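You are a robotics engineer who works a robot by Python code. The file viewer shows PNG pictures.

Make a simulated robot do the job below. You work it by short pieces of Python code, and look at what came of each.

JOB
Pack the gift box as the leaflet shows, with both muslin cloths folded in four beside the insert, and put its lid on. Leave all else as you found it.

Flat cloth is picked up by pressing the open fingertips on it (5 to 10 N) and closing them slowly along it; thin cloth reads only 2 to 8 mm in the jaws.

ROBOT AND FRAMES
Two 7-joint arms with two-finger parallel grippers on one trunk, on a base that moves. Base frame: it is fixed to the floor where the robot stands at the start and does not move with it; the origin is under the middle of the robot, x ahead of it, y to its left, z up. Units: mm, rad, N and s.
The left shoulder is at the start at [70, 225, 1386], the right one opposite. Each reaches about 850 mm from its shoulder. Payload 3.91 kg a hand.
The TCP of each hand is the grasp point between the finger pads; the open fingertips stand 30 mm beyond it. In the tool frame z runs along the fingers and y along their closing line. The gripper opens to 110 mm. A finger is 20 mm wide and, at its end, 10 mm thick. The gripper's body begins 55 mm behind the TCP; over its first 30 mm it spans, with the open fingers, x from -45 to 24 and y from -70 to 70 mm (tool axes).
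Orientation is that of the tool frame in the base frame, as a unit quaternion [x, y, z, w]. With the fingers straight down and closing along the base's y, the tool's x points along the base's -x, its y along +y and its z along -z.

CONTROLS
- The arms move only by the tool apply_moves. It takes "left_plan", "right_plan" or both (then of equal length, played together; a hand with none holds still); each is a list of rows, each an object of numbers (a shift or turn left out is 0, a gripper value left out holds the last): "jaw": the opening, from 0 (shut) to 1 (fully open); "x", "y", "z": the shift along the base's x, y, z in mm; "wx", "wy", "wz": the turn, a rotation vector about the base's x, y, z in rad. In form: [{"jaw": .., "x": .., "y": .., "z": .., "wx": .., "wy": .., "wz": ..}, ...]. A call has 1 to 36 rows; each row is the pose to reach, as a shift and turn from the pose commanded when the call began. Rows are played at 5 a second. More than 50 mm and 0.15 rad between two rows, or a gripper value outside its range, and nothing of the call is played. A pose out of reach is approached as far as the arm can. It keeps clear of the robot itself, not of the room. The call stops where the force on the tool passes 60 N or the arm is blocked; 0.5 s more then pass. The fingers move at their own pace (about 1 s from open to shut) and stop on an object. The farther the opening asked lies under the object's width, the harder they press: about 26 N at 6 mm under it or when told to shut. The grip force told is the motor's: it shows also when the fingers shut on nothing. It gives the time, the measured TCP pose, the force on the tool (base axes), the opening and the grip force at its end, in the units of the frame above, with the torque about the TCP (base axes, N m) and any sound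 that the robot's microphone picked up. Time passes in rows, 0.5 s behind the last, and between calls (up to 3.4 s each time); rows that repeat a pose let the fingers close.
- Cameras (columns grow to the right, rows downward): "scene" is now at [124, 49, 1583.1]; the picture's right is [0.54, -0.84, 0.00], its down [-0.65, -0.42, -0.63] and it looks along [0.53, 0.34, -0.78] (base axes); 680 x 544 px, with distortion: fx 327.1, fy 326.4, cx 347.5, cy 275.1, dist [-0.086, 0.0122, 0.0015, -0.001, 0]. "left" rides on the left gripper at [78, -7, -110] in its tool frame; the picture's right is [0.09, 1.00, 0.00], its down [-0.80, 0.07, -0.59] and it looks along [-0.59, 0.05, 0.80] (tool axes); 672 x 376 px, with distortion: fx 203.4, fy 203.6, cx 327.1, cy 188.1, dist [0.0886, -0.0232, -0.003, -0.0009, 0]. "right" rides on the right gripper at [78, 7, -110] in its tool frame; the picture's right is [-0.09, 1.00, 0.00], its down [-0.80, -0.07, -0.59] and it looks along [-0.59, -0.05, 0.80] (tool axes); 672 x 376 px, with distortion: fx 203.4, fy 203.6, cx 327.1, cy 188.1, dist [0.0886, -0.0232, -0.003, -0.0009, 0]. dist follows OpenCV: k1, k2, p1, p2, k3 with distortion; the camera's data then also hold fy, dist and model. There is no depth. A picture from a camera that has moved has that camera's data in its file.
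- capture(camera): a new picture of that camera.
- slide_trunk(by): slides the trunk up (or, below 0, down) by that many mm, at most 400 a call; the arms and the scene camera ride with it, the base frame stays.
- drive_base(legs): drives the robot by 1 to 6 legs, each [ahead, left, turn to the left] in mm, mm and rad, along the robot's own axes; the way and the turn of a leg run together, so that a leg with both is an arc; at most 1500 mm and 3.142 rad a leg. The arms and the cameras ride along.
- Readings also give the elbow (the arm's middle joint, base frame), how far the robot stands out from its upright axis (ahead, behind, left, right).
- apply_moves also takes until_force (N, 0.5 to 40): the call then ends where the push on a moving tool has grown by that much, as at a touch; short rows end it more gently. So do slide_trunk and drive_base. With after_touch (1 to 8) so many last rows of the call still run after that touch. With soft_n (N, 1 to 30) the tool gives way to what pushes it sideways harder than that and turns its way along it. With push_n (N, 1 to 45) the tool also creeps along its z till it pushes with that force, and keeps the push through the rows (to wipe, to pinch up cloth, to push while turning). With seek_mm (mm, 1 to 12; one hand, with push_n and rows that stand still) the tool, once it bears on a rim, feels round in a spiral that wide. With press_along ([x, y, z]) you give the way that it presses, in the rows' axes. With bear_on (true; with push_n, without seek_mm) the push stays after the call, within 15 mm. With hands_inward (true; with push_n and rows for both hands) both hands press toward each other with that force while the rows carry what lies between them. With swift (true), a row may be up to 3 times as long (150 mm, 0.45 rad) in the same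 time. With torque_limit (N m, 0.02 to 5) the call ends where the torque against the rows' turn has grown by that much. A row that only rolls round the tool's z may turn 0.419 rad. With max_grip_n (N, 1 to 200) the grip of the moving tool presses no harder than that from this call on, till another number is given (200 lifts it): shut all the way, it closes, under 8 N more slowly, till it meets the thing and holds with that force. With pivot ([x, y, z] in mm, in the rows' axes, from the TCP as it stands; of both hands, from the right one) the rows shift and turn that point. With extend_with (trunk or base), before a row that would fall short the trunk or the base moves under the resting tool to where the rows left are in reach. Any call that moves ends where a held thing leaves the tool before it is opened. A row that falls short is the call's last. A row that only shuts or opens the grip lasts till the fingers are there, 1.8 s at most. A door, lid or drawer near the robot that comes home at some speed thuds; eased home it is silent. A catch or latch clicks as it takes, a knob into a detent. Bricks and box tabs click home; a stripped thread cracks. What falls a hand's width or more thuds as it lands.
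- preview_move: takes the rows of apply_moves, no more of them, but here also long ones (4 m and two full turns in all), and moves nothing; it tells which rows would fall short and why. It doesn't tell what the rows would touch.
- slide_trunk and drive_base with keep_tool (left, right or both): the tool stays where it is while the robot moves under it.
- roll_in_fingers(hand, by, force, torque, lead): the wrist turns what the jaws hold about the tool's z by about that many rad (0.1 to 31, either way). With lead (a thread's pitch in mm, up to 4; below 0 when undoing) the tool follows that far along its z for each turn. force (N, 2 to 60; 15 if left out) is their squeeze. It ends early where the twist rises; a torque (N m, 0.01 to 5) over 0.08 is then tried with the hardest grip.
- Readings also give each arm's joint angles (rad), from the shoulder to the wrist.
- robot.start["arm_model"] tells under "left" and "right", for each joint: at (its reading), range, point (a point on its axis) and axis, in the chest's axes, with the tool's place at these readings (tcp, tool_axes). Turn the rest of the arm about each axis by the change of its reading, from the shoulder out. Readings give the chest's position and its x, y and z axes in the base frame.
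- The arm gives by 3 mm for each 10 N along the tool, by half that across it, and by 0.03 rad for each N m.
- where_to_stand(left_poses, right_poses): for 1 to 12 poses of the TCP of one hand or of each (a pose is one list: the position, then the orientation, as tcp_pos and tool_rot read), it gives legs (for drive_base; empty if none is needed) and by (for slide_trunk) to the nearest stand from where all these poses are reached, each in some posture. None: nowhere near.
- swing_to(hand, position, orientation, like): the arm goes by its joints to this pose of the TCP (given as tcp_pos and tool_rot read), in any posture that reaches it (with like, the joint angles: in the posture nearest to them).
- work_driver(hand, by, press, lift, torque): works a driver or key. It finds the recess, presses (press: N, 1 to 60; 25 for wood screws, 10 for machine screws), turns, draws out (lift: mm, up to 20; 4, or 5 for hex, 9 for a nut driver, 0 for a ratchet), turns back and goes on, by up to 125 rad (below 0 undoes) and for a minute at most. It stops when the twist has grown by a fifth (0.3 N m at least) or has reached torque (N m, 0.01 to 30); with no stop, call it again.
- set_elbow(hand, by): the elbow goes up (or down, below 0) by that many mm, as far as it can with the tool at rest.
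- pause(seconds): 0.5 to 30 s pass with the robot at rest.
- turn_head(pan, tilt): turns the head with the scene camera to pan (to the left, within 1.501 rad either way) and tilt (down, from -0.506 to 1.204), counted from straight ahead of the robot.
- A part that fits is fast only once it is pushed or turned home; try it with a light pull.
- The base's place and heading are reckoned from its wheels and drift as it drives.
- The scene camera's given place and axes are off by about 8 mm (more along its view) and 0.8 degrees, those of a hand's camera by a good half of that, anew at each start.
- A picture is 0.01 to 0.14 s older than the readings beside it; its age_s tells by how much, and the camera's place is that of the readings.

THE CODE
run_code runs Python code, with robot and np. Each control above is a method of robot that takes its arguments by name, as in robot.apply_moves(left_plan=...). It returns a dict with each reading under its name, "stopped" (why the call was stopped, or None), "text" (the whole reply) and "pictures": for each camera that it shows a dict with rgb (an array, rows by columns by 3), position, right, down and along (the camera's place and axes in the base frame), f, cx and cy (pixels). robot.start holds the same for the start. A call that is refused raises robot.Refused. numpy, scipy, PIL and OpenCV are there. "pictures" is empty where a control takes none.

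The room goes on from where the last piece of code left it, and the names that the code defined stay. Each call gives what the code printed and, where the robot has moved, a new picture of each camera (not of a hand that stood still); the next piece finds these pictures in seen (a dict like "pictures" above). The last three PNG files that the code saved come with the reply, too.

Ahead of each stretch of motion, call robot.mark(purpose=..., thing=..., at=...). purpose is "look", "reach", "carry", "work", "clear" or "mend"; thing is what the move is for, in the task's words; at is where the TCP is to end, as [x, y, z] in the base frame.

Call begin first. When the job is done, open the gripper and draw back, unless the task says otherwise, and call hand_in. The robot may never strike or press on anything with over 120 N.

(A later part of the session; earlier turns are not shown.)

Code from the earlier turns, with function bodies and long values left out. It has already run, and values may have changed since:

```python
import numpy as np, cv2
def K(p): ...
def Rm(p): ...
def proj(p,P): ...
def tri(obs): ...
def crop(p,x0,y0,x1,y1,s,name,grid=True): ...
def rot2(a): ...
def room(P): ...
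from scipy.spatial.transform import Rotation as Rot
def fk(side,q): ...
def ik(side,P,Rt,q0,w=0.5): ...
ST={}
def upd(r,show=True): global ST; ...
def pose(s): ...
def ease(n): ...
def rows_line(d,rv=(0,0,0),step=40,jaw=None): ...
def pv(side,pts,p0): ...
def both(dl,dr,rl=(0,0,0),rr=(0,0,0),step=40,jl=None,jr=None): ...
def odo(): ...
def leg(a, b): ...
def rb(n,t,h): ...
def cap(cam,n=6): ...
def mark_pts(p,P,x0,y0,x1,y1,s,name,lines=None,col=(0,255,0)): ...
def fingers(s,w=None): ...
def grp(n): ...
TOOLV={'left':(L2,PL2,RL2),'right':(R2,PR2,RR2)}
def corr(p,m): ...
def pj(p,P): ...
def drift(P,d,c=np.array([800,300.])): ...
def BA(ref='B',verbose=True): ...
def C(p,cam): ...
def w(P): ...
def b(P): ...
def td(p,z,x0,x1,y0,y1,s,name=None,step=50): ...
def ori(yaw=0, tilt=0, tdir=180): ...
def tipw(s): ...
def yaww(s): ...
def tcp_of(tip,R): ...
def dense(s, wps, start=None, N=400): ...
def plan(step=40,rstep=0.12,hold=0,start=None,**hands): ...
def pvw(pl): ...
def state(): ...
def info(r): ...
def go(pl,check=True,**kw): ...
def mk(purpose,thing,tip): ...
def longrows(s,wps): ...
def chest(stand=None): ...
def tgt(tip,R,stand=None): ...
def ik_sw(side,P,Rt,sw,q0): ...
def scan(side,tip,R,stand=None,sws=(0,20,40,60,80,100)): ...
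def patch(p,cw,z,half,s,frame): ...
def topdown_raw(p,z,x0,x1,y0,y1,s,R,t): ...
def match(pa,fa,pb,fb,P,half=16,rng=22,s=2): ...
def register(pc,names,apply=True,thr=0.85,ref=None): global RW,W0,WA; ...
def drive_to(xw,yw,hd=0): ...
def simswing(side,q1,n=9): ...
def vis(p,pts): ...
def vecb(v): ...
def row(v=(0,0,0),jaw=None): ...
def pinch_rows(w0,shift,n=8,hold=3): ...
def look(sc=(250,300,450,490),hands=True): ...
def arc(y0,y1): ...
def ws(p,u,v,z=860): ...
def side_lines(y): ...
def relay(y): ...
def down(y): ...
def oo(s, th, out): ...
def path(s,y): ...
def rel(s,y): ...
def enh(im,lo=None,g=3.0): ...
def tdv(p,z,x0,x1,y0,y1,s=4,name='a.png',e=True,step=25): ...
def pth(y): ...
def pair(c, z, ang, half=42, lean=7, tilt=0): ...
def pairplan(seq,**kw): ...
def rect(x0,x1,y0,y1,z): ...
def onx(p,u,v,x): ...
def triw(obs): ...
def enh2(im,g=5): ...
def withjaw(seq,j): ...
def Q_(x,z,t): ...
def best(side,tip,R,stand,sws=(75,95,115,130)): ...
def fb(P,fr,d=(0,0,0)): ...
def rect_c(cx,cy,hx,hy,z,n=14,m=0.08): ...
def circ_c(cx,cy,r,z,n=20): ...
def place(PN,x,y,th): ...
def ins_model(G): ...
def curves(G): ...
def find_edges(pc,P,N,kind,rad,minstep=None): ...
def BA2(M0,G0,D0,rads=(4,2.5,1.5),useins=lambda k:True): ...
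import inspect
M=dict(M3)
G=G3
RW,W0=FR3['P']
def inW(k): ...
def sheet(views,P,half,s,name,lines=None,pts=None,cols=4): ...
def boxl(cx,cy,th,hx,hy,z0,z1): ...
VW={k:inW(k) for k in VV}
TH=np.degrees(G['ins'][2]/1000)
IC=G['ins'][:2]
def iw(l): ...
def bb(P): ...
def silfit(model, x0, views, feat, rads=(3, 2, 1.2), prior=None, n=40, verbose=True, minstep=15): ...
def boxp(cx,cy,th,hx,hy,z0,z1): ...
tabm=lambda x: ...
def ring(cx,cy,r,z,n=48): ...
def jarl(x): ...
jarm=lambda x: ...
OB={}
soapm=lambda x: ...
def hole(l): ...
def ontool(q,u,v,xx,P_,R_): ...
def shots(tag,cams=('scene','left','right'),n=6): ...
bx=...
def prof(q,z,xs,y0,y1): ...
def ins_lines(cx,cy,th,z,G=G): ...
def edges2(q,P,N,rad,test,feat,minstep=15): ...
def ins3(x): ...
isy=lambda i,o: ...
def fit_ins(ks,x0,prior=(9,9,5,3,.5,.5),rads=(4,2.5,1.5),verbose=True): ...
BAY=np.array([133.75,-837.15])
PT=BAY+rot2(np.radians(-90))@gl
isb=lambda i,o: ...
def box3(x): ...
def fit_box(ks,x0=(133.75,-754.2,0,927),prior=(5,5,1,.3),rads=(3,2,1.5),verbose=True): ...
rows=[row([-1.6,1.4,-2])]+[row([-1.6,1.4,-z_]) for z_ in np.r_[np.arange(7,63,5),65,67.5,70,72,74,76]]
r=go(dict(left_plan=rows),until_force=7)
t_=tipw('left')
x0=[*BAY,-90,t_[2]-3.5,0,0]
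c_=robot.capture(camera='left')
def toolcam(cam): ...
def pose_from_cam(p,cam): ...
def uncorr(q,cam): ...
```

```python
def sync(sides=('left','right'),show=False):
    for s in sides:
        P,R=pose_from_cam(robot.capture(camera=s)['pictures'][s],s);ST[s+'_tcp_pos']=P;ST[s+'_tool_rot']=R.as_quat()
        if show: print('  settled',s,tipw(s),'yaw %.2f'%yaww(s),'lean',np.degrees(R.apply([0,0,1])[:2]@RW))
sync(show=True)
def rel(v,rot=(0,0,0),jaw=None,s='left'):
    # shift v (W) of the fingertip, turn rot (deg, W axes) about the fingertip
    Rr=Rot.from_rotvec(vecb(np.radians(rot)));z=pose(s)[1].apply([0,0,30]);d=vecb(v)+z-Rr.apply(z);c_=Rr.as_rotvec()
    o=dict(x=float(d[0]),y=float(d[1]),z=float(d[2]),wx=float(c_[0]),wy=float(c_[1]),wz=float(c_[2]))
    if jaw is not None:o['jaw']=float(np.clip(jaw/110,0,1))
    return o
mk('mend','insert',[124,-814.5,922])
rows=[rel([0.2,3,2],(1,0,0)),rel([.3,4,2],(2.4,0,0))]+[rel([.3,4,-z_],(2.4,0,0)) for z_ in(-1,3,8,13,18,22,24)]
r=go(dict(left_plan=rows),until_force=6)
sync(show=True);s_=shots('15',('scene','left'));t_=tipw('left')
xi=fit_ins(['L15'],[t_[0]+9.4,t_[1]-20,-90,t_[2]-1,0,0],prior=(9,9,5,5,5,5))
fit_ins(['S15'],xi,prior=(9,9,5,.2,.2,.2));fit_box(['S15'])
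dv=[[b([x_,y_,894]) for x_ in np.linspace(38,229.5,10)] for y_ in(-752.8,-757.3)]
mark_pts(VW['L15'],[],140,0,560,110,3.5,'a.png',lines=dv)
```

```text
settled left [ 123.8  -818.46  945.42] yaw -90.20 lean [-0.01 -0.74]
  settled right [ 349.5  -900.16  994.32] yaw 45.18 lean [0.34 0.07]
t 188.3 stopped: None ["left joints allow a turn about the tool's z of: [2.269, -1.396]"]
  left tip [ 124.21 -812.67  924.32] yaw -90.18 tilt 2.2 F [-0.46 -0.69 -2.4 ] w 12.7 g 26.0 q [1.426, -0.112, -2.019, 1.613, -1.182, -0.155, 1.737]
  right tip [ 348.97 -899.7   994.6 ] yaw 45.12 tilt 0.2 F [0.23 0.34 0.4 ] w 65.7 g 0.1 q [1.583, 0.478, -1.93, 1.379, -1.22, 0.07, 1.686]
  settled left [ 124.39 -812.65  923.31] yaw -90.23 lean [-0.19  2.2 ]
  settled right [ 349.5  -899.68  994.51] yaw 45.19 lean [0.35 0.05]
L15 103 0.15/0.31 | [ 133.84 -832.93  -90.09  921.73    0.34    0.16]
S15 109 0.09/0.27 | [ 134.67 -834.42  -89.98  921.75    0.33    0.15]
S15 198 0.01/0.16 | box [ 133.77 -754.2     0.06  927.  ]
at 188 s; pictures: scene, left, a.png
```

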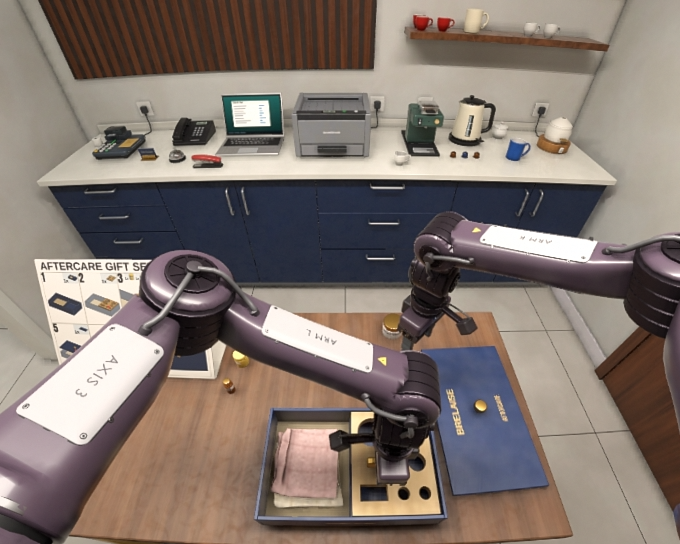

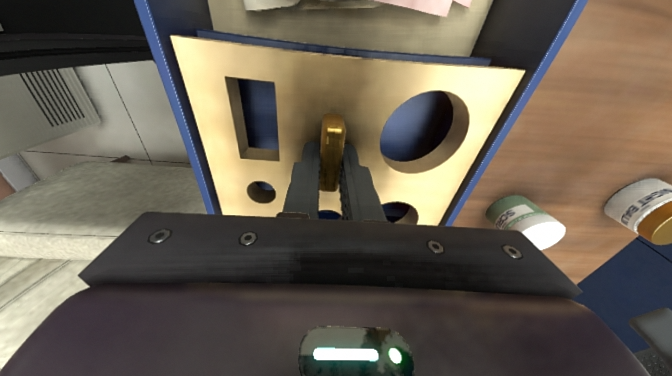

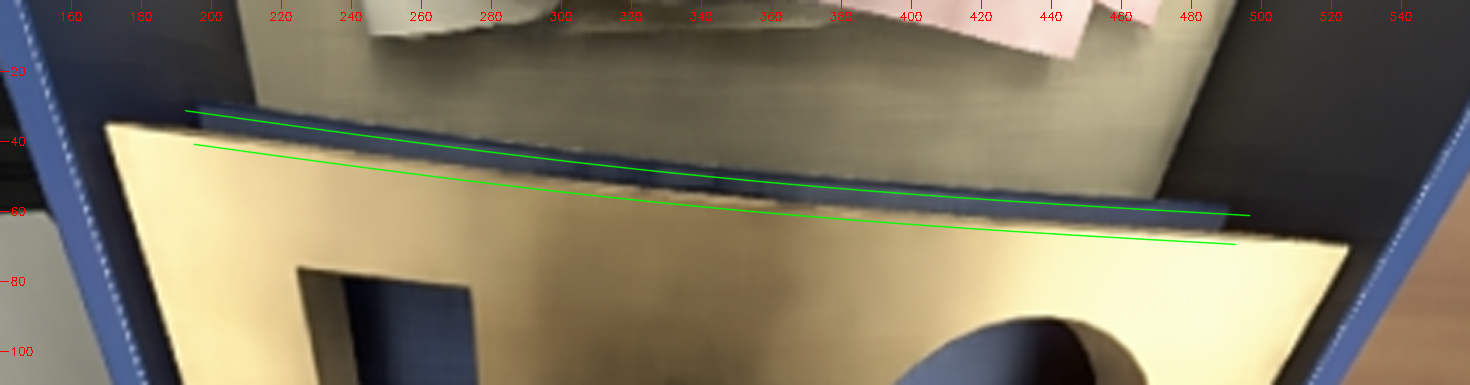

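```python
mk('carry','insert',[124,-815.5,885])
rows=[rel([-.4,-2,-1]),rel([-.4,-2.9,-2])]+[rel([-.4,-2.9,-z_]) for z_ in(5,9,13,18,23,28,32,35,37.5,40,42,44)]
r=go(dict(left_plan=rows),until_force=7)
sync(show=True);s_=shots('16',('scene','left'));t_=tipw('left')
xi=fit_ins(['L16'],[t_[0]+9.4,t_[1]-20,-90,t_[2]-1,0,0],prior=(9,9,5,5,5,5))
fit_ins(['S16'],xi,prior=(9,9,5,.2,.2,.2));fit_box(['S16'])
```

```text
t 190.2 stopped: stopped in row 7 (left hand): the force on the tool changed by as much as was asked; the commanded pose now lies on the row's line, as far along as the tool got ["left joints allow a turn about the tool's z of: [2.094, -1.396]", "stopped in row 7 (left hand): the force on the tool changed by as much as was asked; the commanded pose now lies on the row's line, as far along as the tool got"]
  left tip [ 124.89 -814.76  912.82] yaw -90.08 tilt 2.3 F [-0.23 -0.34 -2.4 ] w 12.7 g 25.6 q [1.4, -0.124, -2.037, 1.581, -1.168, -0.171, 1.721]
  right tip [ 348.81 -899.54  994.7 ] yaw 45.12 tilt 0.2 F [ 0.39 -0.99  0.  ] w 65.7 g 0.1 q [1.583, 0.478, -1.93, 1.381, -1.22, 0.07, 1.688]
  settled left [ 125.14 -815.94  912.04] yaw -90.07 lean [-0.08  2.27]
  settled right [ 349.26 -899.5   994.61] yaw 45.19 lean [0.36 0.04]
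L16 97 0.28/0.28 | [ 134.64 -835.78  -89.96  909.78    2.31   -0.14]
S16 111 0.10/0.30 | [ 133.78 -835.54  -89.86  909.78    2.31   -0.12]
S16 194 0.10/0.17 | box [ 133.33 -754.3     0.01  927.04]
at 190 s; pictures: scene, left
```

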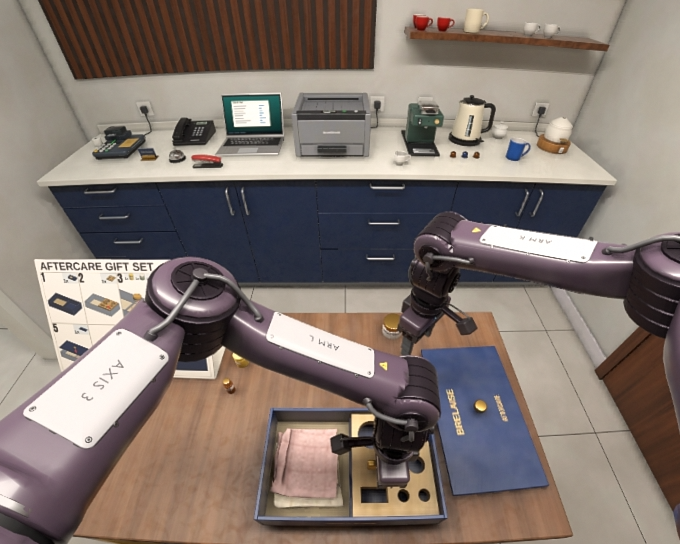

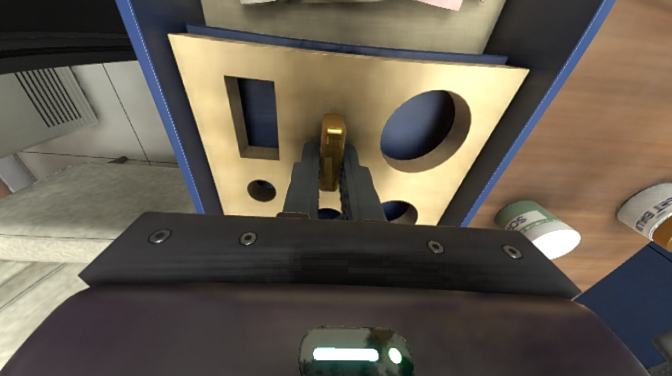

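```python
mk('mend','insert',[124.5,-817.5,885])
rows=[rel([-.3,-1.5,1],(-.8,0,0)),rel([-.5,-2.3,1.5],(-2.2,0,0)),rel([-.5,-2.3,0],(-2.2,0,0))]+[rel([-.5,-2.3,-z_],(-2.2,0,0)) for z_ in(3,6,10,14,18,22,25,27,29,31,33)]
r=go(dict(left_plan=rows),until_force=7)
sync(show=True);s_=shots('17',('scene','left'));t_=tipw('left')
xi=fit_ins(['L17'],[t_[0]+9.4,t_[1]-20,-90,t_[2]-1,0,0],prior=(9,9,5,5,5,5))
fit_ins(['S17'],xi,prior=(9,9,5,.2,.2,.2));fit_box(['S17'])
```

```text
t 193.3 stopped: stopped in row 13 (left hand): the force on the tool changed by as much as was asked; the commanded pose now lies on the row's line, as far along as the tool got ["left joints allow a turn about the tool's z of: [1.92, -1.571]", "stopped in row 13 (left hand): the force on the tool changed by as much as was asked; the commanded pose now lies on the row's line, as far along as the tool got"]
  left tip [ 122.6  -817.86  885.8 ] yaw -90.18 tilt 0.0 F [-1.16  2.11  0.  ] w 12.7 g 25.5 q [1.344, -0.11, -2.072, 1.545, -1.089, -0.22, 1.669]
  right tip [ 348.91 -899.26  994.5 ] yaw 45.12 tilt 0.2 F [0.38 0.18 0.2 ] w 65.7 g 0.2 q [1.583, 0.478, -1.93, 1.379, -1.22, 0.07, 1.686]
  settled left [ 124.76 -817.14  886.09] yaw -90.19 lean [ 0.17 -0.04]
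  settled right [ 348.77 -898.87  994.73] yaw 45.18 lean [0.3  0.24]
L17 103 0.31/0.45 | [ 134.18 -837.23  -90.05  884.55    0.1    -0.27]
S17 90 0.18/0.16 | [ 132.32 -838.29  -89.96  884.55    0.12   -0.28]
S17 196 0.10/0.29 | box [ 133.49 -754.43   -0.    927.1 ]
at 193 s; pictures: scene, left
```

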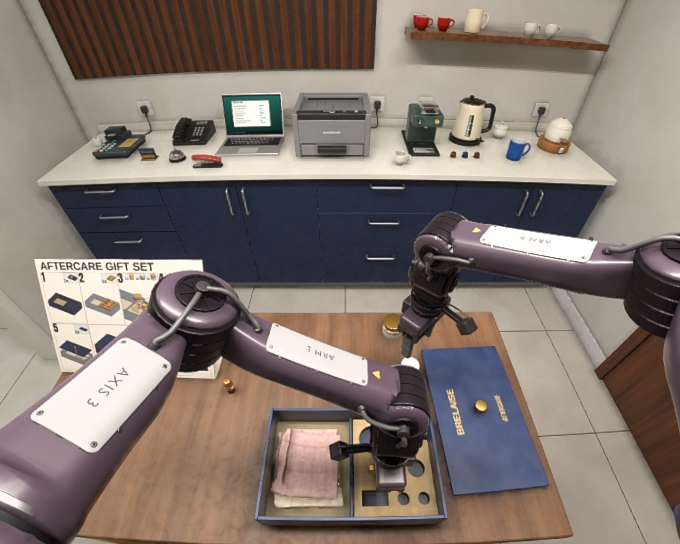

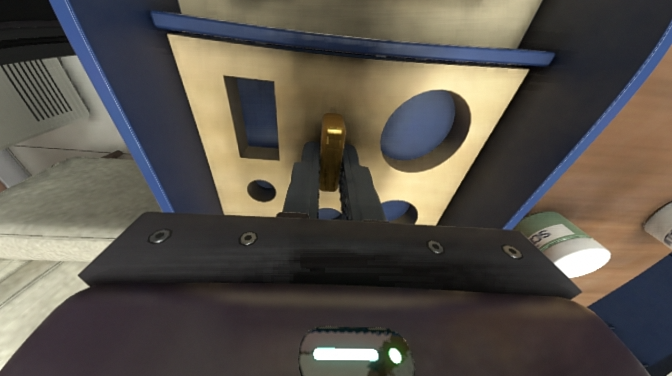

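```python
sheet([(k,VW[k]) for k in['S0','S2','S5','S9','S11','L11','R6','L10']],[400,-420,990],190,400,'a.png',cols=4)
for k,fn in[('S2','b.png'),('S9','c.png')]:
    u=pj(VW[k],b([400,-420,990]))[0].astype(int);crop(VW[k],max(0,u[0]-70),u[1]-90,u[0]+70,u[1]+90,5,fn)
```

```text
at 193 s; pictures: a.png, b.png, c.png
```

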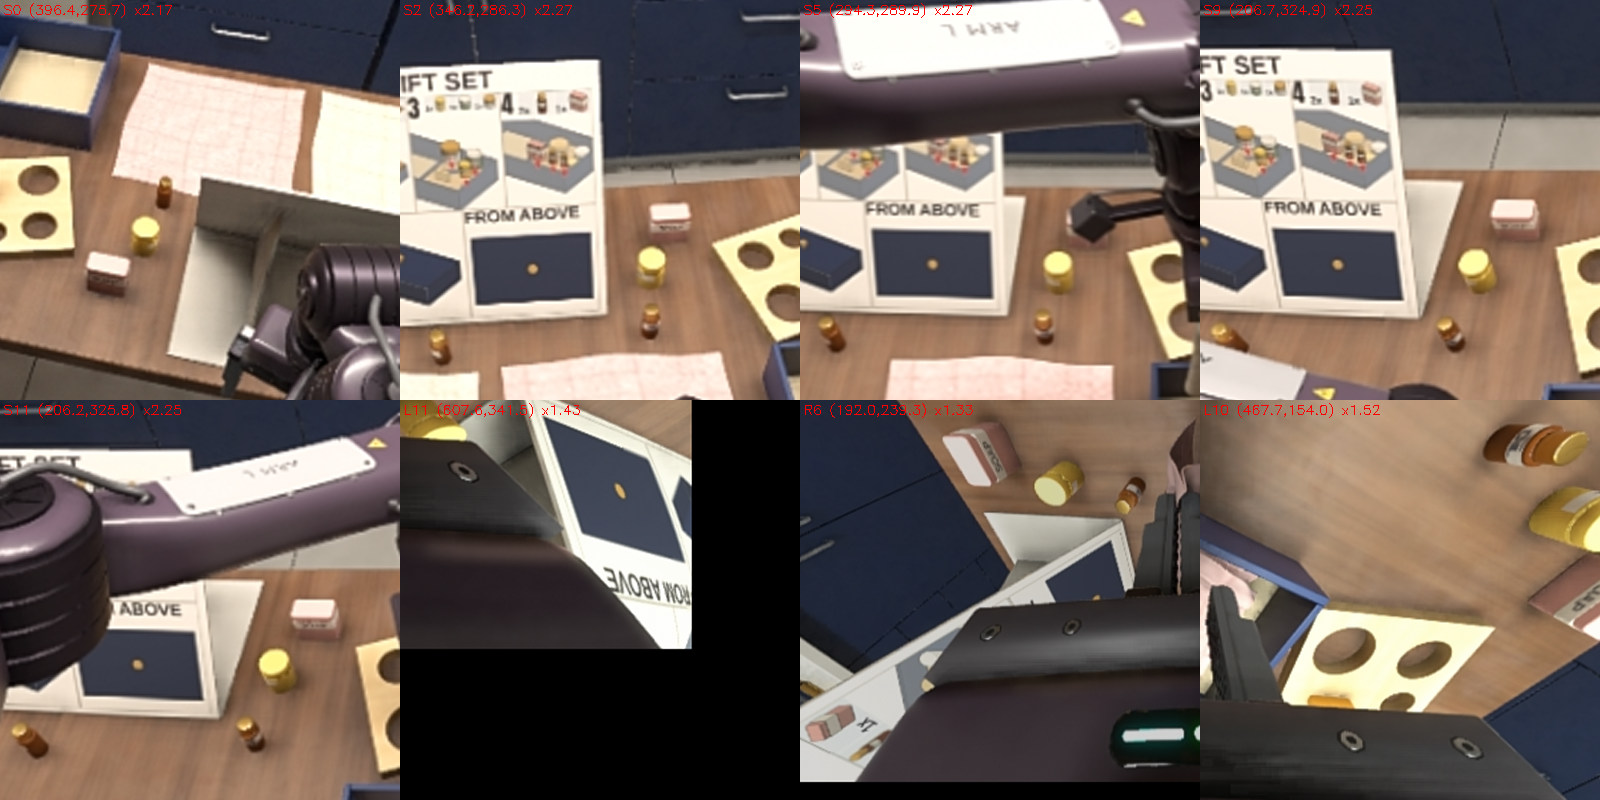

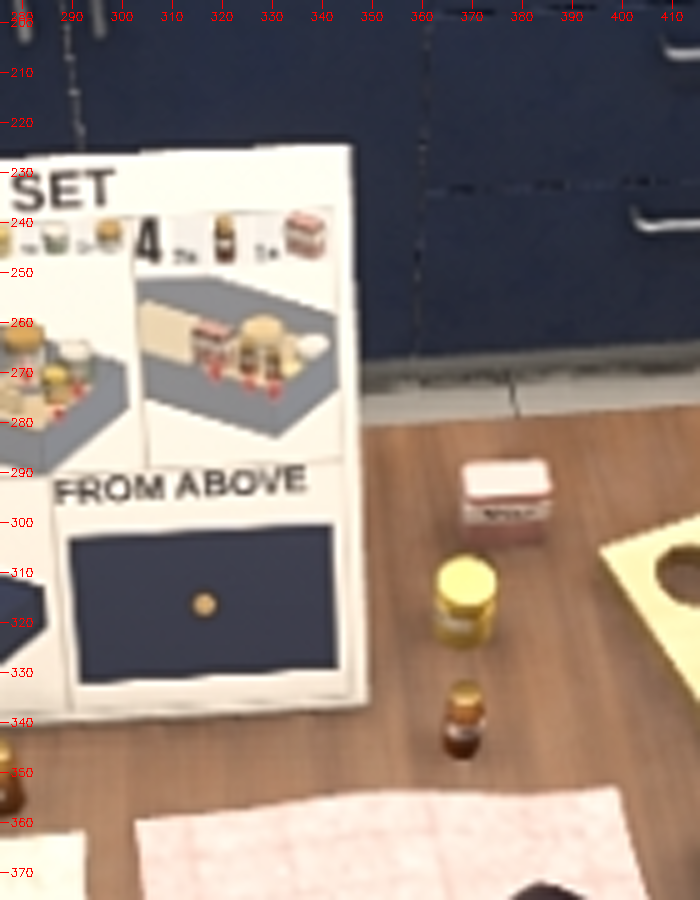

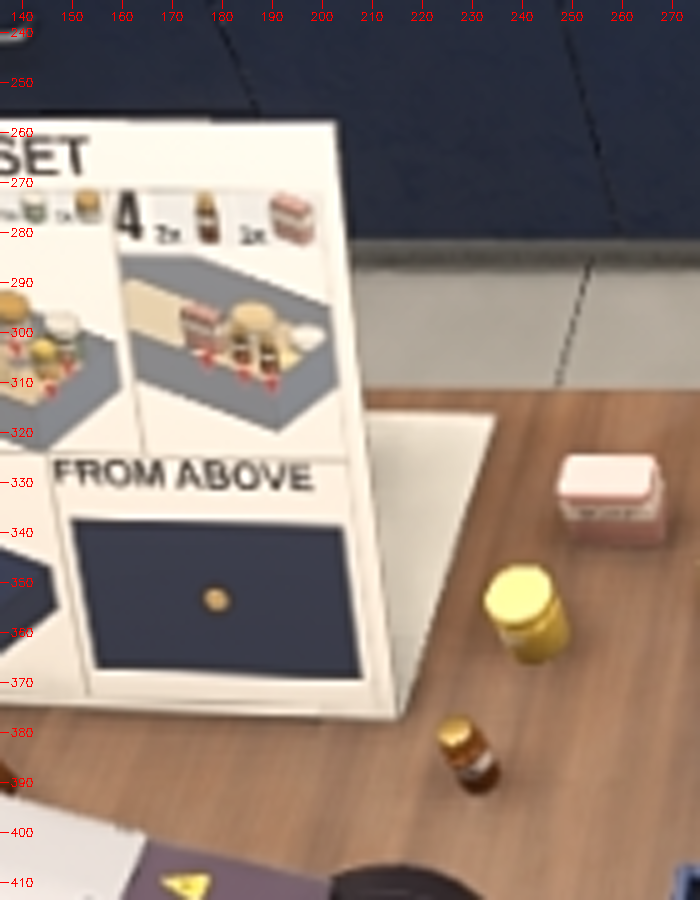

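```python
u0=pj(VW['S0'],b([400,-420,990]))[0]
s0=(u0[0]+(202-200)/2.17,u0[1]+(178-200)/2.17)
TR,e=triw([(VW['S2'],345.5,224.5),(VW['S9'],202.5,258),(VW['S0'],*s0)]);print('top right',TR,e)
BR,e=triw([(VW['S2'],349,336),(VW['S9'],215.7,377)]);print('bottom right',BR,e,ws(VW['S9'],215.7,377,862),ws(VW['S9'],234.5,316.5,862))
print(ws(VW['S9'],140,374,862))
# hand model (tool frame): fingers, body, rear body, wrist, camera
def handpts(side,jaw):
    def bx_(x0,x1,y0,y1,z0,z1,n=5): return np.stack(np.meshgrid(np.linspace(x0,x1,n),np.linspace(y0,y1,n),np.linspace(z0,z1,n)),-1).reshape(-1,3)
    j=jaw/2;sy=-7 if side=='left' else 7
    P=[bx_(-10,10,j,j+10,0,30,3),bx_(-10,10,-j-10,-j,0,30,3),bx_(-10,10,j,j+15,-55,0,3),bx_(-10,10,-j-15,-j,-55,0,3),bx_(-45,24,-70,70,-85,-55,8),bx_(-45,35,-72,72,-125,-85,8),bx_(58,102,sy-20,sy+20,-135,-92,4)]
    a=np.linspace(0,6.28,16);P+=[np.c_[52*np.cos(a),52*np.sin(a),np.full(16,z_)] for z_ in np.arange(-300,-120,20)]
    return np.concatenate(P)
def leaf_clear(side,tip,R,jaw):
    P=tcp_of(tip,R)+R.apply(handpts(side,jaw));P=np.c_[(P[:,:2]-W0)@RW,P[:,2]]
    u=TR-BR;L=np.linalg.norm(u);u=u/L;v=np.array([0,1.,0]);v=v-u*(u@v);v/=np.linalg.norm(v);d=P-BR
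    q=np.clip(d@u,0,L)[:,None]*u+np.clip(d@v,0,420)[:,None]*v;return np.linalg.norm(d-q,axis=1).min()
for yw in(-110,-90,-70,-45,-20,0,20):
    print(yw,[ '%.0f'%leaf_clear('left',[382,-480.3,884],ori(yw,t,td),48) for t,td in[(0,180),(10,180),(15,180),(10,270),(15,270),(15,225)]], 'vA %.0f vB %.0f soap %.0f'%(leaf_clear('left',[305,-469,884],ori(yw),36),leaf_clear('left',[292,-230,884],ori(yw),36),leaf_clear('left',[449,-513,886],ori(yw),40)))
```

```text
top right [ 486.57 -424.07 1121.23] [2.2, 0.3, 2.2]
bottom right [ 335.17 -421.79  861.88] [0.1, 0.1] [ 334.95 -421.92  862.  ] [ 524.79 -425.01  862.  ]
[ 338.33 -223.33  862.  ]
-110 ['0', '14', '24', '1', '1', '24'] vA 46 vB 23 soap 7
-90 ['21', '22', '22', '27', '31', '45'] vA 30 vB 24 soap 1
-70 ['1', '3', '11', '24', '34', '24'] vA 29 vB 21 soap 2
-45 ['1', '1', '3', '9', '17', '12'] vA 26 vB 21 soap 28
-20 ['1', '0', '1', '6', '15', '14'] vA 23 vB 32 soap 10
0 ['0', '0', '1', '4', '12', '5'] vA 34 vB 40 soap 18
20 ['0', '6', '13', '4', '7', '18'] vA 41 vB 32 soap 15
at 193 s; pictures: none, as the robot has not moved
```

```python
def handpts(side,jaw):
    def bx_(x0,x1,y0,y1,z0,z1,n=5): return np.stack(np.meshgrid(np.linspace(x0,x1,n),np.linspace(y0,y1,n),np.linspace(z0,z1,n)),-1).reshape(-1,3)
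    j=jaw/2;sy=-7 if side=='left' else 7
    P=[bx_(-10,10,j,j+10,0,30,3),bx_(-10,10,-j-10,-j,0,30,3),bx_(-10,10,j,j+15,-55,0,3),bx_(-10,10,-j-15,-j,-55,0,3),bx_(-45,24,-70,70,-85,-55,8),bx_(-45,35,-72,72,-125,-85,8),bx_(58,112,sy-22,sy+22,-145,-95,6)]
    a=np.linspace(0,6.28,16);P+=[np.c_[52*np.cos(a),52*np.sin(a),np.full(16,z_)] for z_ in np.arange(-300,-120,20)]
    return np.concatenate(P)
def plan_clear(s,pl):
    P0,R0_=pose(s);out=[]
    for r_ in pl[s+'_plan']:
        R=Rot.from_rotvec([r_.get(k,0) for k in('wx','wy','wz')])*R0_;P=P0+[r_.get(k,0) for k in'xyz'];out.append(leaf_clear(s,w(P+R.apply([0,0,30])),R,50))
    return np.round(out)
mk('clear','insert',[124,-817,886])
r=go(dict(left_plan=[row(jaw=26)]));sync()
t_=tipw('left');GR=OB['green'][:2];YE=OB['yellow'][:2]
mk('reach','green jar',[*GR,885])
pl=plan(step=34,left=[([*t_[:2],940],ori(-90),26),([165,-755,975],ori(-90),34),([330,-540,962],ori(-90),46),([*YE,925],ori(-90),48)],right=[([*GR,985],ori(45),64),([*GR,965],ori(45),62),([*GR,920],ori(45),60),([*GR,885],ori(45),58)])
print(len(pl['left_plan']),plan_clear('left',pl))
r=go(pl);sync(show=True);s_=shots('18')
sheet([(k,VW[k]) for k in['S18','R18']],[*GR,890],45,500,'a.png',lines=jarl(OB['green']),cols=2)
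sheet([(k,VW[k]) for k in['S18','L18']],[*YE,890],45,500,'b.png',lines=jarl(OB['yellow']),cols=2)
XI=fit_ins(['S18'],[*BAY,-90,884,0,0],prior=(9,9,5,3,.1,.1));fit_ins(['S18'],[*BAY,-90,884,0,0],prior=(9,9,5,.1,.1,.1));fit_box(['S18'])
```

```text
t 194.2 stopped: None ["left joints allow a turn about the tool's z of: [1.92, -1.571]"]
  left tip [ 123.61 -818.32  886.8 ] yaw -90.18 tilt 0.0 F [ 0.79 -0.17 -1.1 ] w 26.0 g 0.2 q [1.344, -0.112, -2.07, 1.543, -1.091, -0.218, 1.669]
  right tip [ 348.97 -899.7   994.7 ] yaw 45.12 tilt 0.2 F [ 0.67  0.08 -0.1 ] w 65.7 g 0.1 q [1.583, 0.478, -1.93, 1.379, -1.22, 0.07, 1.686]
16 [382. 394. 383. 358. 329. 299. 268. 238. 209. 180. 152. 124.  92.  60.  33.  22.]
t 199.1 stopped: None ["left joints allow a turn about the tool's z of: [3.84, -2.618]", "right joints allow a turn about the tool's z of: [1.745, -4.887]"]
  left tip [ 383.05 -477.65  927.  ] yaw -89.93 tilt 0.3 F [-0.53  0.61  0.2 ] w 47.5 g 0.1 q [1.557, 0.536, -2.194, 1.161, -0.967, 0.222, 0.714]
  right tip [ 349.4  -900.12  885.9 ] yaw 45.12 tilt 0.4 F [ 0.33 -0.86 -1.  ] w 58.0 g 0.0 q [1.381, 0.368, -2.007, 1.147, -1.042, 0.028, 1.6]
  settled left [ 382.52 -477.24  924.46] yaw -89.86 lean [ 0.19 -0.09]
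  settled right [ 348.99 -899.61  883.97] yaw 45.14 lean [ 0.03 -0.3 ]
S18 152 0.10/0.15 | [ 132.55 -838.16  -90.02  885.5     0.01   -0.01]
S18 152 0.10/0.16 | [ 132.94 -838.37  -90.02  884.      0.     -0.02]
S18 232 0.10/0.29 | box [ 133.45 -754.48    0.07  927.78]
at 199 s; pictures: scene, right, left, a.png, b.png
```

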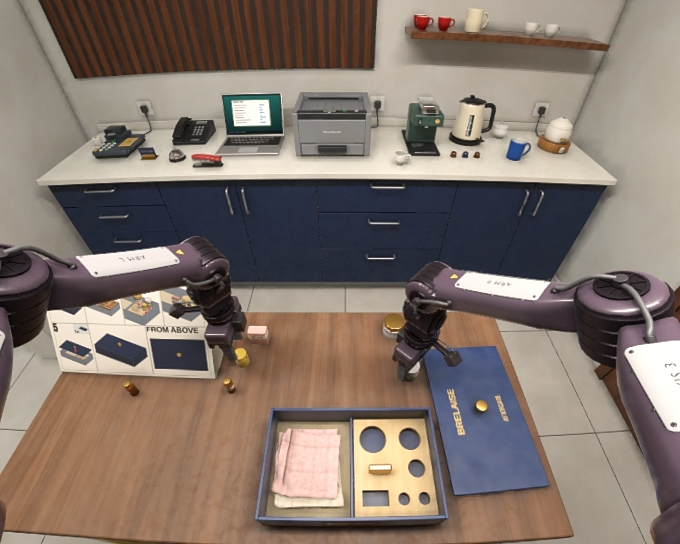

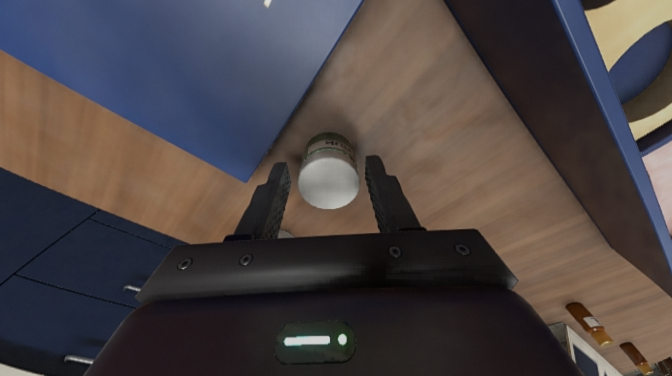

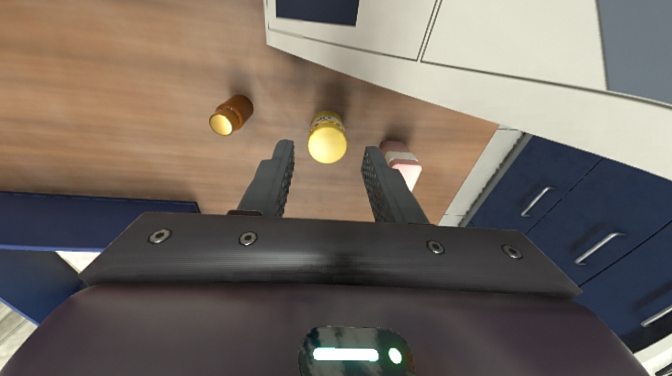

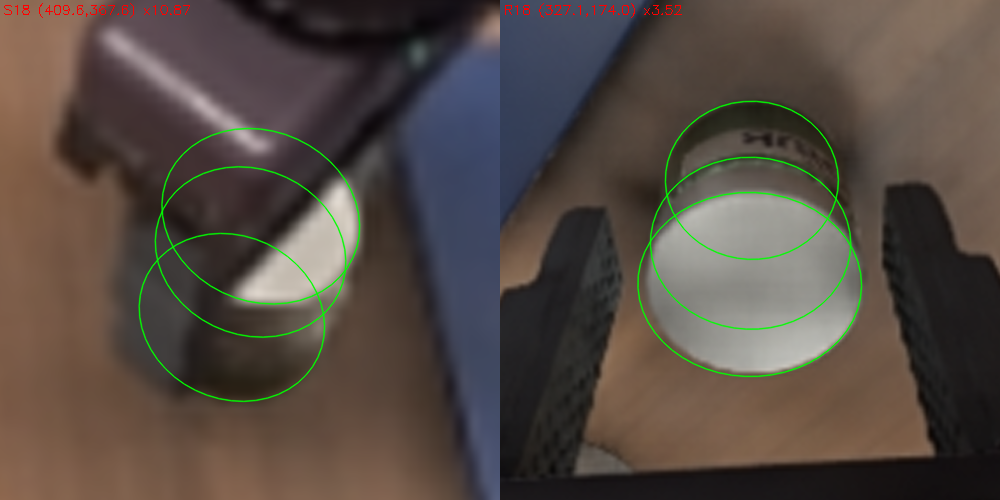

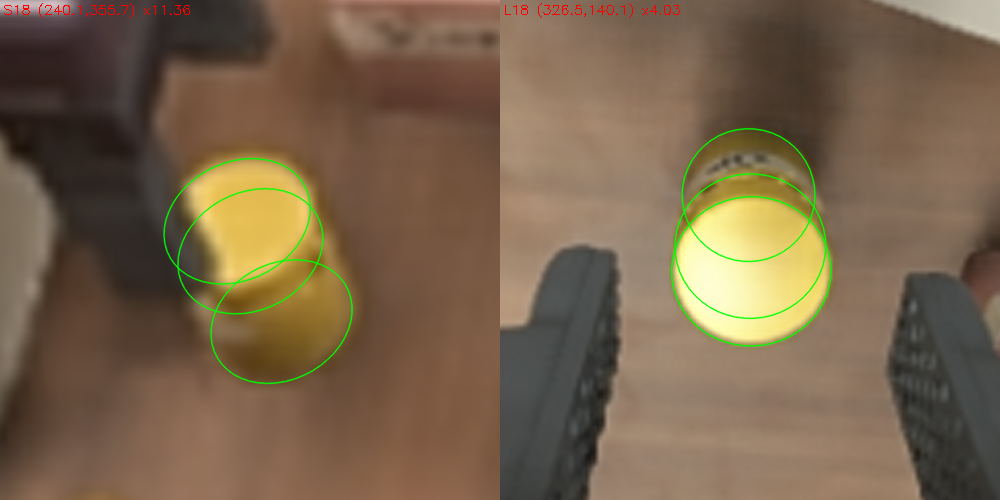

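```python
mk('reach','yellow jar',[*YE,884])
pl=plan(step=15,left=[([*YE,905],ori(-90),46),([*YE,884],ori(-90),44)])
n=len(pl['left_plan']);print(plan_clear('left',pl))
pl['left_plan']+=[dict(pl['left_plan'][-1],jaw=20/110)]
pl['right_plan']=[row(jaw=j) for j in list(np.linspace(56,50,n))+[32]]
r=go(pl);sync(show=True);s_=shots('19')
def fit_jar(nm,k,x0=None,prior=(9,9,.3,.3,.3,.3,.3),rads=(4,2.5,1.5)):
    x0=OB[nm] if x0 is None else x0
    return silfit(jarm,x0,[(k_,VW[k_]) for k_ in ([k] if isinstance(k,str) else k)],None,rads=rads,prior=prior,minstep=12,n=60)
xg=fit_jar('green','R19',prior=(9,9,.5,.5,.3,.3,2));xy=fit_jar('yellow','L19',prior=(9,9,.5,.5,.3,.3,2));print(xg,xy)
sheet([(k,VW[k]) for k in['R19']],[*GR,890],45,700,'a.png',lines=jarl(xg),cols=1)
sheet([(k,VW[k]) for k in['L19']],[*YE,890],45,700,'b.png',lines=jarl(xy),cols=1)
```

```text
[20. 22. 22. 21.]
t 201.2 stopped: None ["left joints allow a turn about the tool's z of: [3.84, -2.793]", "right joints allow a turn about the tool's z of: [1.745, -4.887]"]
  left tip [ 384.41 -481.78  884.9 ] yaw -89.86 tilt 0.3 F [ 1.21  0.42 -0.5 ] w 30.3 g 26.1 q [1.45, 0.464, -2.197, 1.03, -0.916, 0.232, 0.695]
  right tip [ 349.45 -900.11  886.9 ] yaw 45.12 tilt 0.2 F [ 0.5  -0.07  2.  ] w 42.9 g 25.7 q [1.381, 0.37, -2.004, 1.141, -1.04, 0.037, 1.593]
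  settled left [ 383.03 -484.07  884.4 ] yaw -89.89 lean [-0.21 -0.01]
  settled right [ 348.85 -899.26  886.53] yaw 45.13 lean [-0.16  0.1 ]
R19 55 -0.01/0.47 | 
L19 56 -0.02/0.40 | 
[ 348.57 -899.5    21.36   21.53  859.97  890.    905.8 ] [ 383.11 -483.04   15.94   15.61  859.95  890.    901.5 ]
at 201 s; pictures: scene, right, left, a.png, b.png
```

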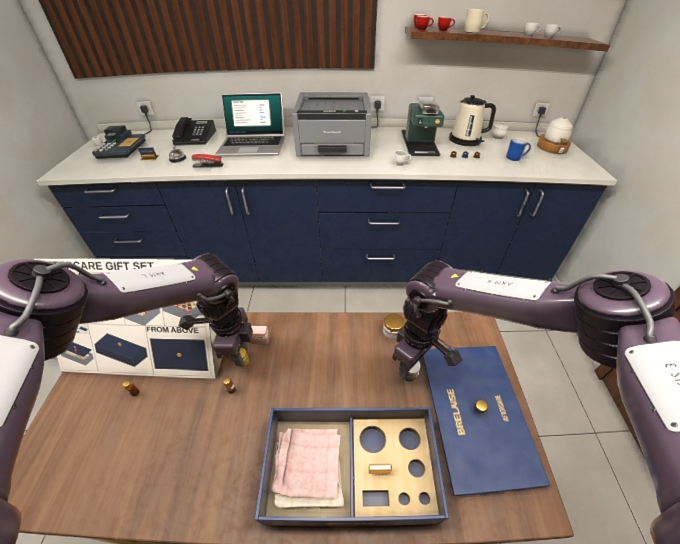

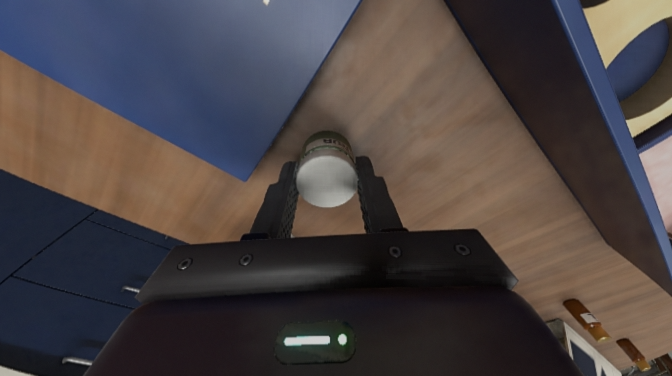

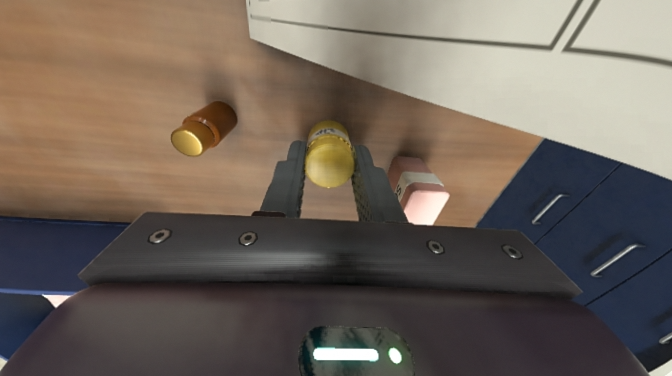

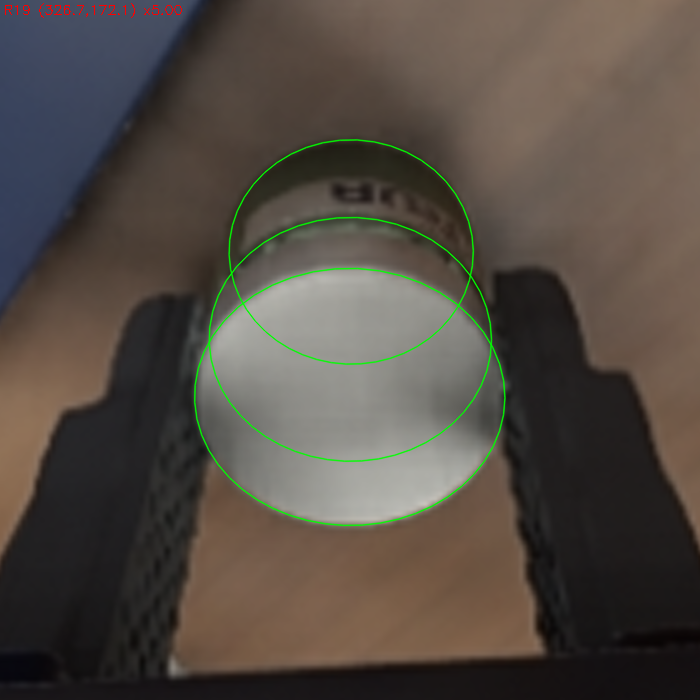

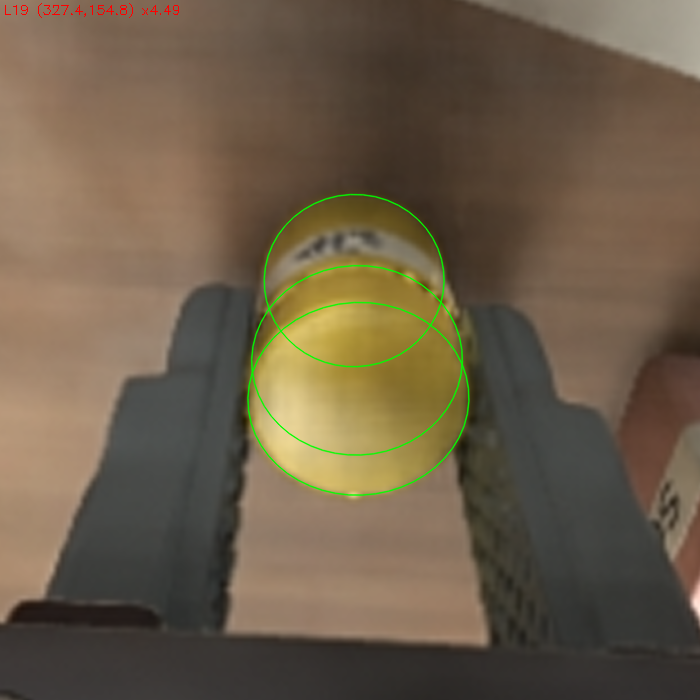

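```python
def holes(xi):
    R_=rot2(np.radians(xi[2]));H_=G['holes'].reshape(-1,3);d=dict(zip(['gold','green','yellow','v1','v2'],[np.array(xi[:2])+R_@h_[:2] for h_ in H_]));d['soap']=np.array(xi[:2])+R_@G['slot'][:2];return d
XI=np.array([132.8,-838.3,-90.02,884.5,0,0]);HO=holes(XI)
def inhand(s,P):  # tool-frame coordinates of W point
    Pt,R=pose(s);return R.inv().apply(b(P)-Pt)
def held(s,v): Pt,R=pose(s);return w(Pt+R.apply(v))
vg=inhand('right',[*xg[:2],860]);vy=inhand('left',[*xy[:2],860]);print(vg,vy)
def tipfor(v,P,R): return w(b(P)-R.apply(v)+R.apply([0,0,30]))
T_=tipfor(vg,[*HO['green'],890],ori(45));t_=tipw('right');print(T_)
mk('carry','green jar',T_-[0,0,24])
pl=plan(step=28,right=[([t_[0]-3,t_[1],925],ori(45)),([310,-895,968],ori(45)),([215,-882,970],ori(45)),([*T_[:2],948],ori(45)),(T_,ori(45))],hold=1)
print(len(pl['right_plan']))
r=go(pl);sync(show=True);s_=shots('20',('scene','right'))
xi=fit_ins(['R20'],XI,prior=(9,9,1,5,.3,.3));fit_ins(['S20'],XI,prior=(9,9,1,.1,.1,.1))
jb=held('right',vg);print('jar bottom',jb,'hole by hand cam',holes(xi)['green'],xi[3])
xj=np.array([jb[0],jb[1],21.4,21.5,jb[2],jb[2]+30,jb[2]+45.8])
sheet([(k,VW[k]) for k in['R20','S20']],[*HO['green'],895],70,750,'a.png',lines=jarl(xj)+ins_lines(*xi[:4]),cols=2)
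```

```text
[ 0.36 -0.05 56.53] [ 1.04  0.18 54.4 ]
[ 184.78 -878.12  916.53]
12
t 203.8 stopped: None ["right joints allow a turn about the tool's z of: [1.047, -5.236]"]
  left tip [ 384.53 -482.03  885.  ] yaw -89.77 tilt 0.3 F [ 0.31 -0.32  0.4 ] w 30.7 g 26.3 q [1.445, 0.459, -2.199, 1.019, -0.913, 0.236, 0.693]
  right tip [ 183.92 -879.3   913.  ] yaw 45.12 tilt 0.1 F [-0.15  0.48 -1.5 ] w 42.9 g 26.0 q [1.395, 0.628, -2.007, 1.874, -1.089, -0.298, 1.979]
  settled left [ 383.27 -484.32  884.56] yaw -89.88 lean [-0.24  0.02]
  settled right [ 183.25 -878.66  914.34] yaw 45.20 lean [0.16 0.08]
R20 100 0.29/0.31 | [ 132.16 -837.07  -90.01  885.78   -0.14    0.02]
S20 127 0.10/0.15 | [ 132.55 -838.29  -90.04  884.5     0.     -0.01]
jar bottom [ 183.11 -878.92  887.81] hole by hand cam [ 183.93 -877.17] 885.7808722624922
at 204 s; pictures: scene, right, a.png
```

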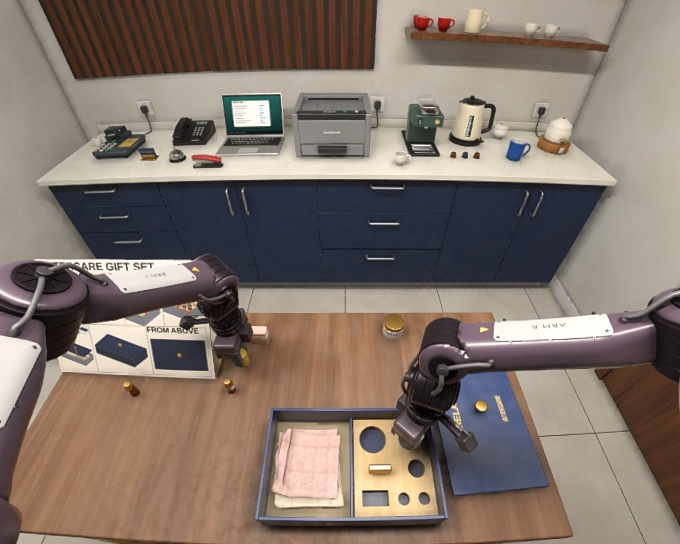

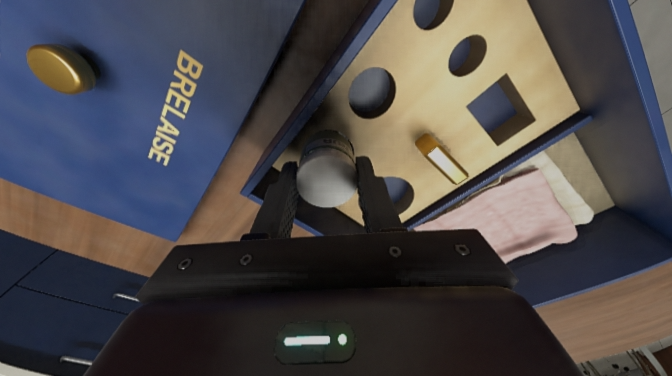

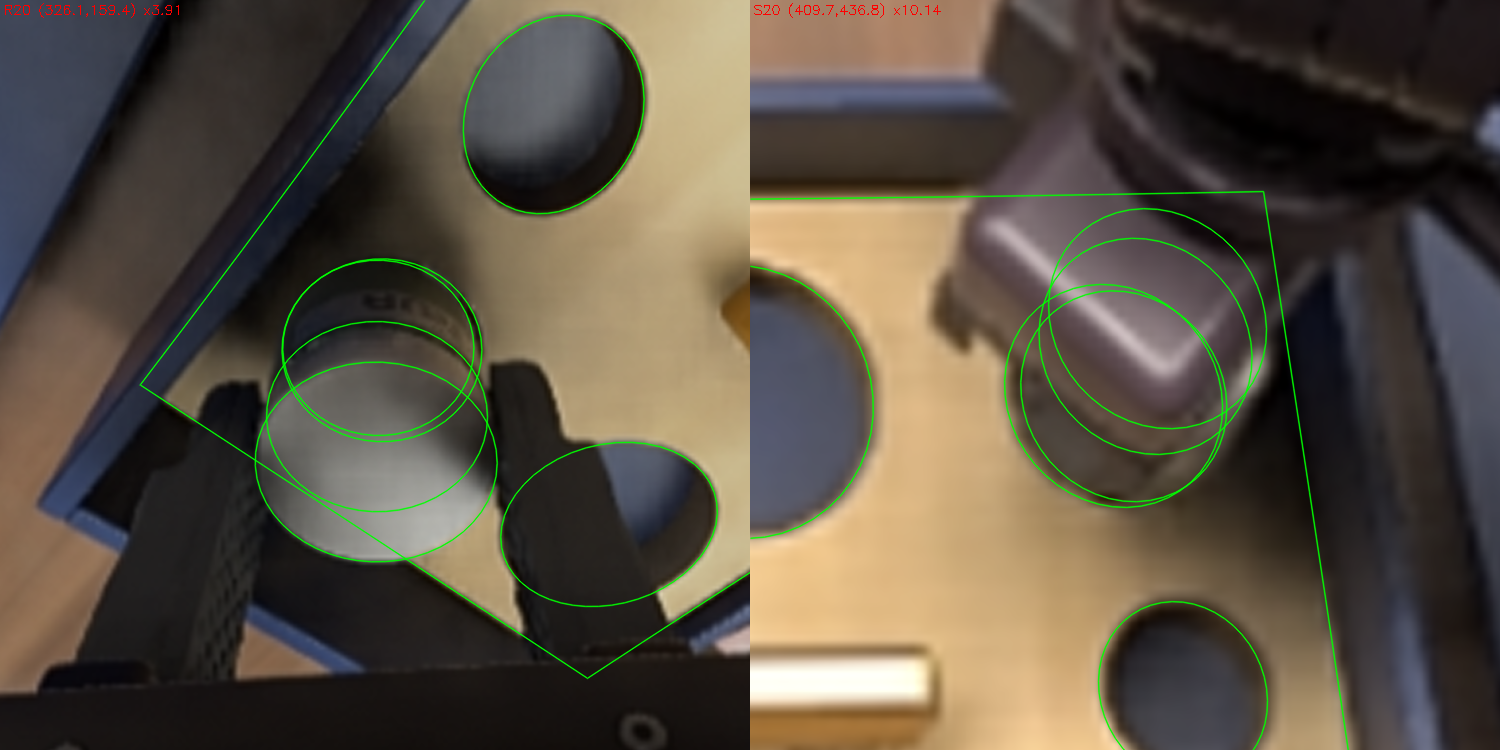

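```python
d=holes(xi)['green']-jb[:2]
mk('carry','green jar',[*HO['green'],892])
rows=[rel([*d,0],s='right')]+[rel([*d,-z_],s='right') for z_ in(1,2.5,4.5,8,12,16,19,21.5,24,26)]
r=go(dict(right_plan=rows),until_force=5)
sync(show=True);s_=shots('21',('right',))
xi=fit_ins(['R21'],XI,prior=(9,9,1,5,.3,.3));jb=held('right',vg);print('jar bottom',jb,'hole by hand cam',holes(xi)['green'],xi[3])
```

```text
t 206.8 stopped: stopped in row 11 (right hand): the force on the tool changed by as much as was asked; the commanded pose now lies on the row's line, as far along as the tool got ["right joints allow a turn about the tool's z of: [1.222, -5.236]", "stopped in row 11 (right hand): the force on the tool changed by as much as was asked; the commanded pose now lies on the row's line, as far along as the tool got"]
  left tip [ 384.4  -481.95  884.9 ] yaw -89.77 tilt 0.3 F [ 0.17 -1.02 -0.5 ] w 30.7 g 26.2 q [1.445, 0.457, -2.199, 1.018, -0.915, 0.236, 0.691]
  right tip [ 187.18 -877.91  890.6 ] yaw 45.12 tilt 0.1 F [ 0.33  0.63 -1.1 ] w 42.9 g 25.9 q [1.349, 0.604, -2.016, 1.813, -1.049, -0.314, 1.941]
  settled left [ 383.02 -484.26  884.46] yaw -89.88 lean [-0.27  0.02]
  settled right [ 185.24 -878.12  892.57] yaw 45.26 lean [0.09 0.08]
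R21 99 0.31/0.41 | [ 132.37 -838.13  -89.95  884.93   -0.06    0.13]
jar bottom [ 185.07 -878.37  866.04] hole by hand cam [ 184.18 -878.18] 884.9306891988965
at 207 s; pictures: scene, right
```

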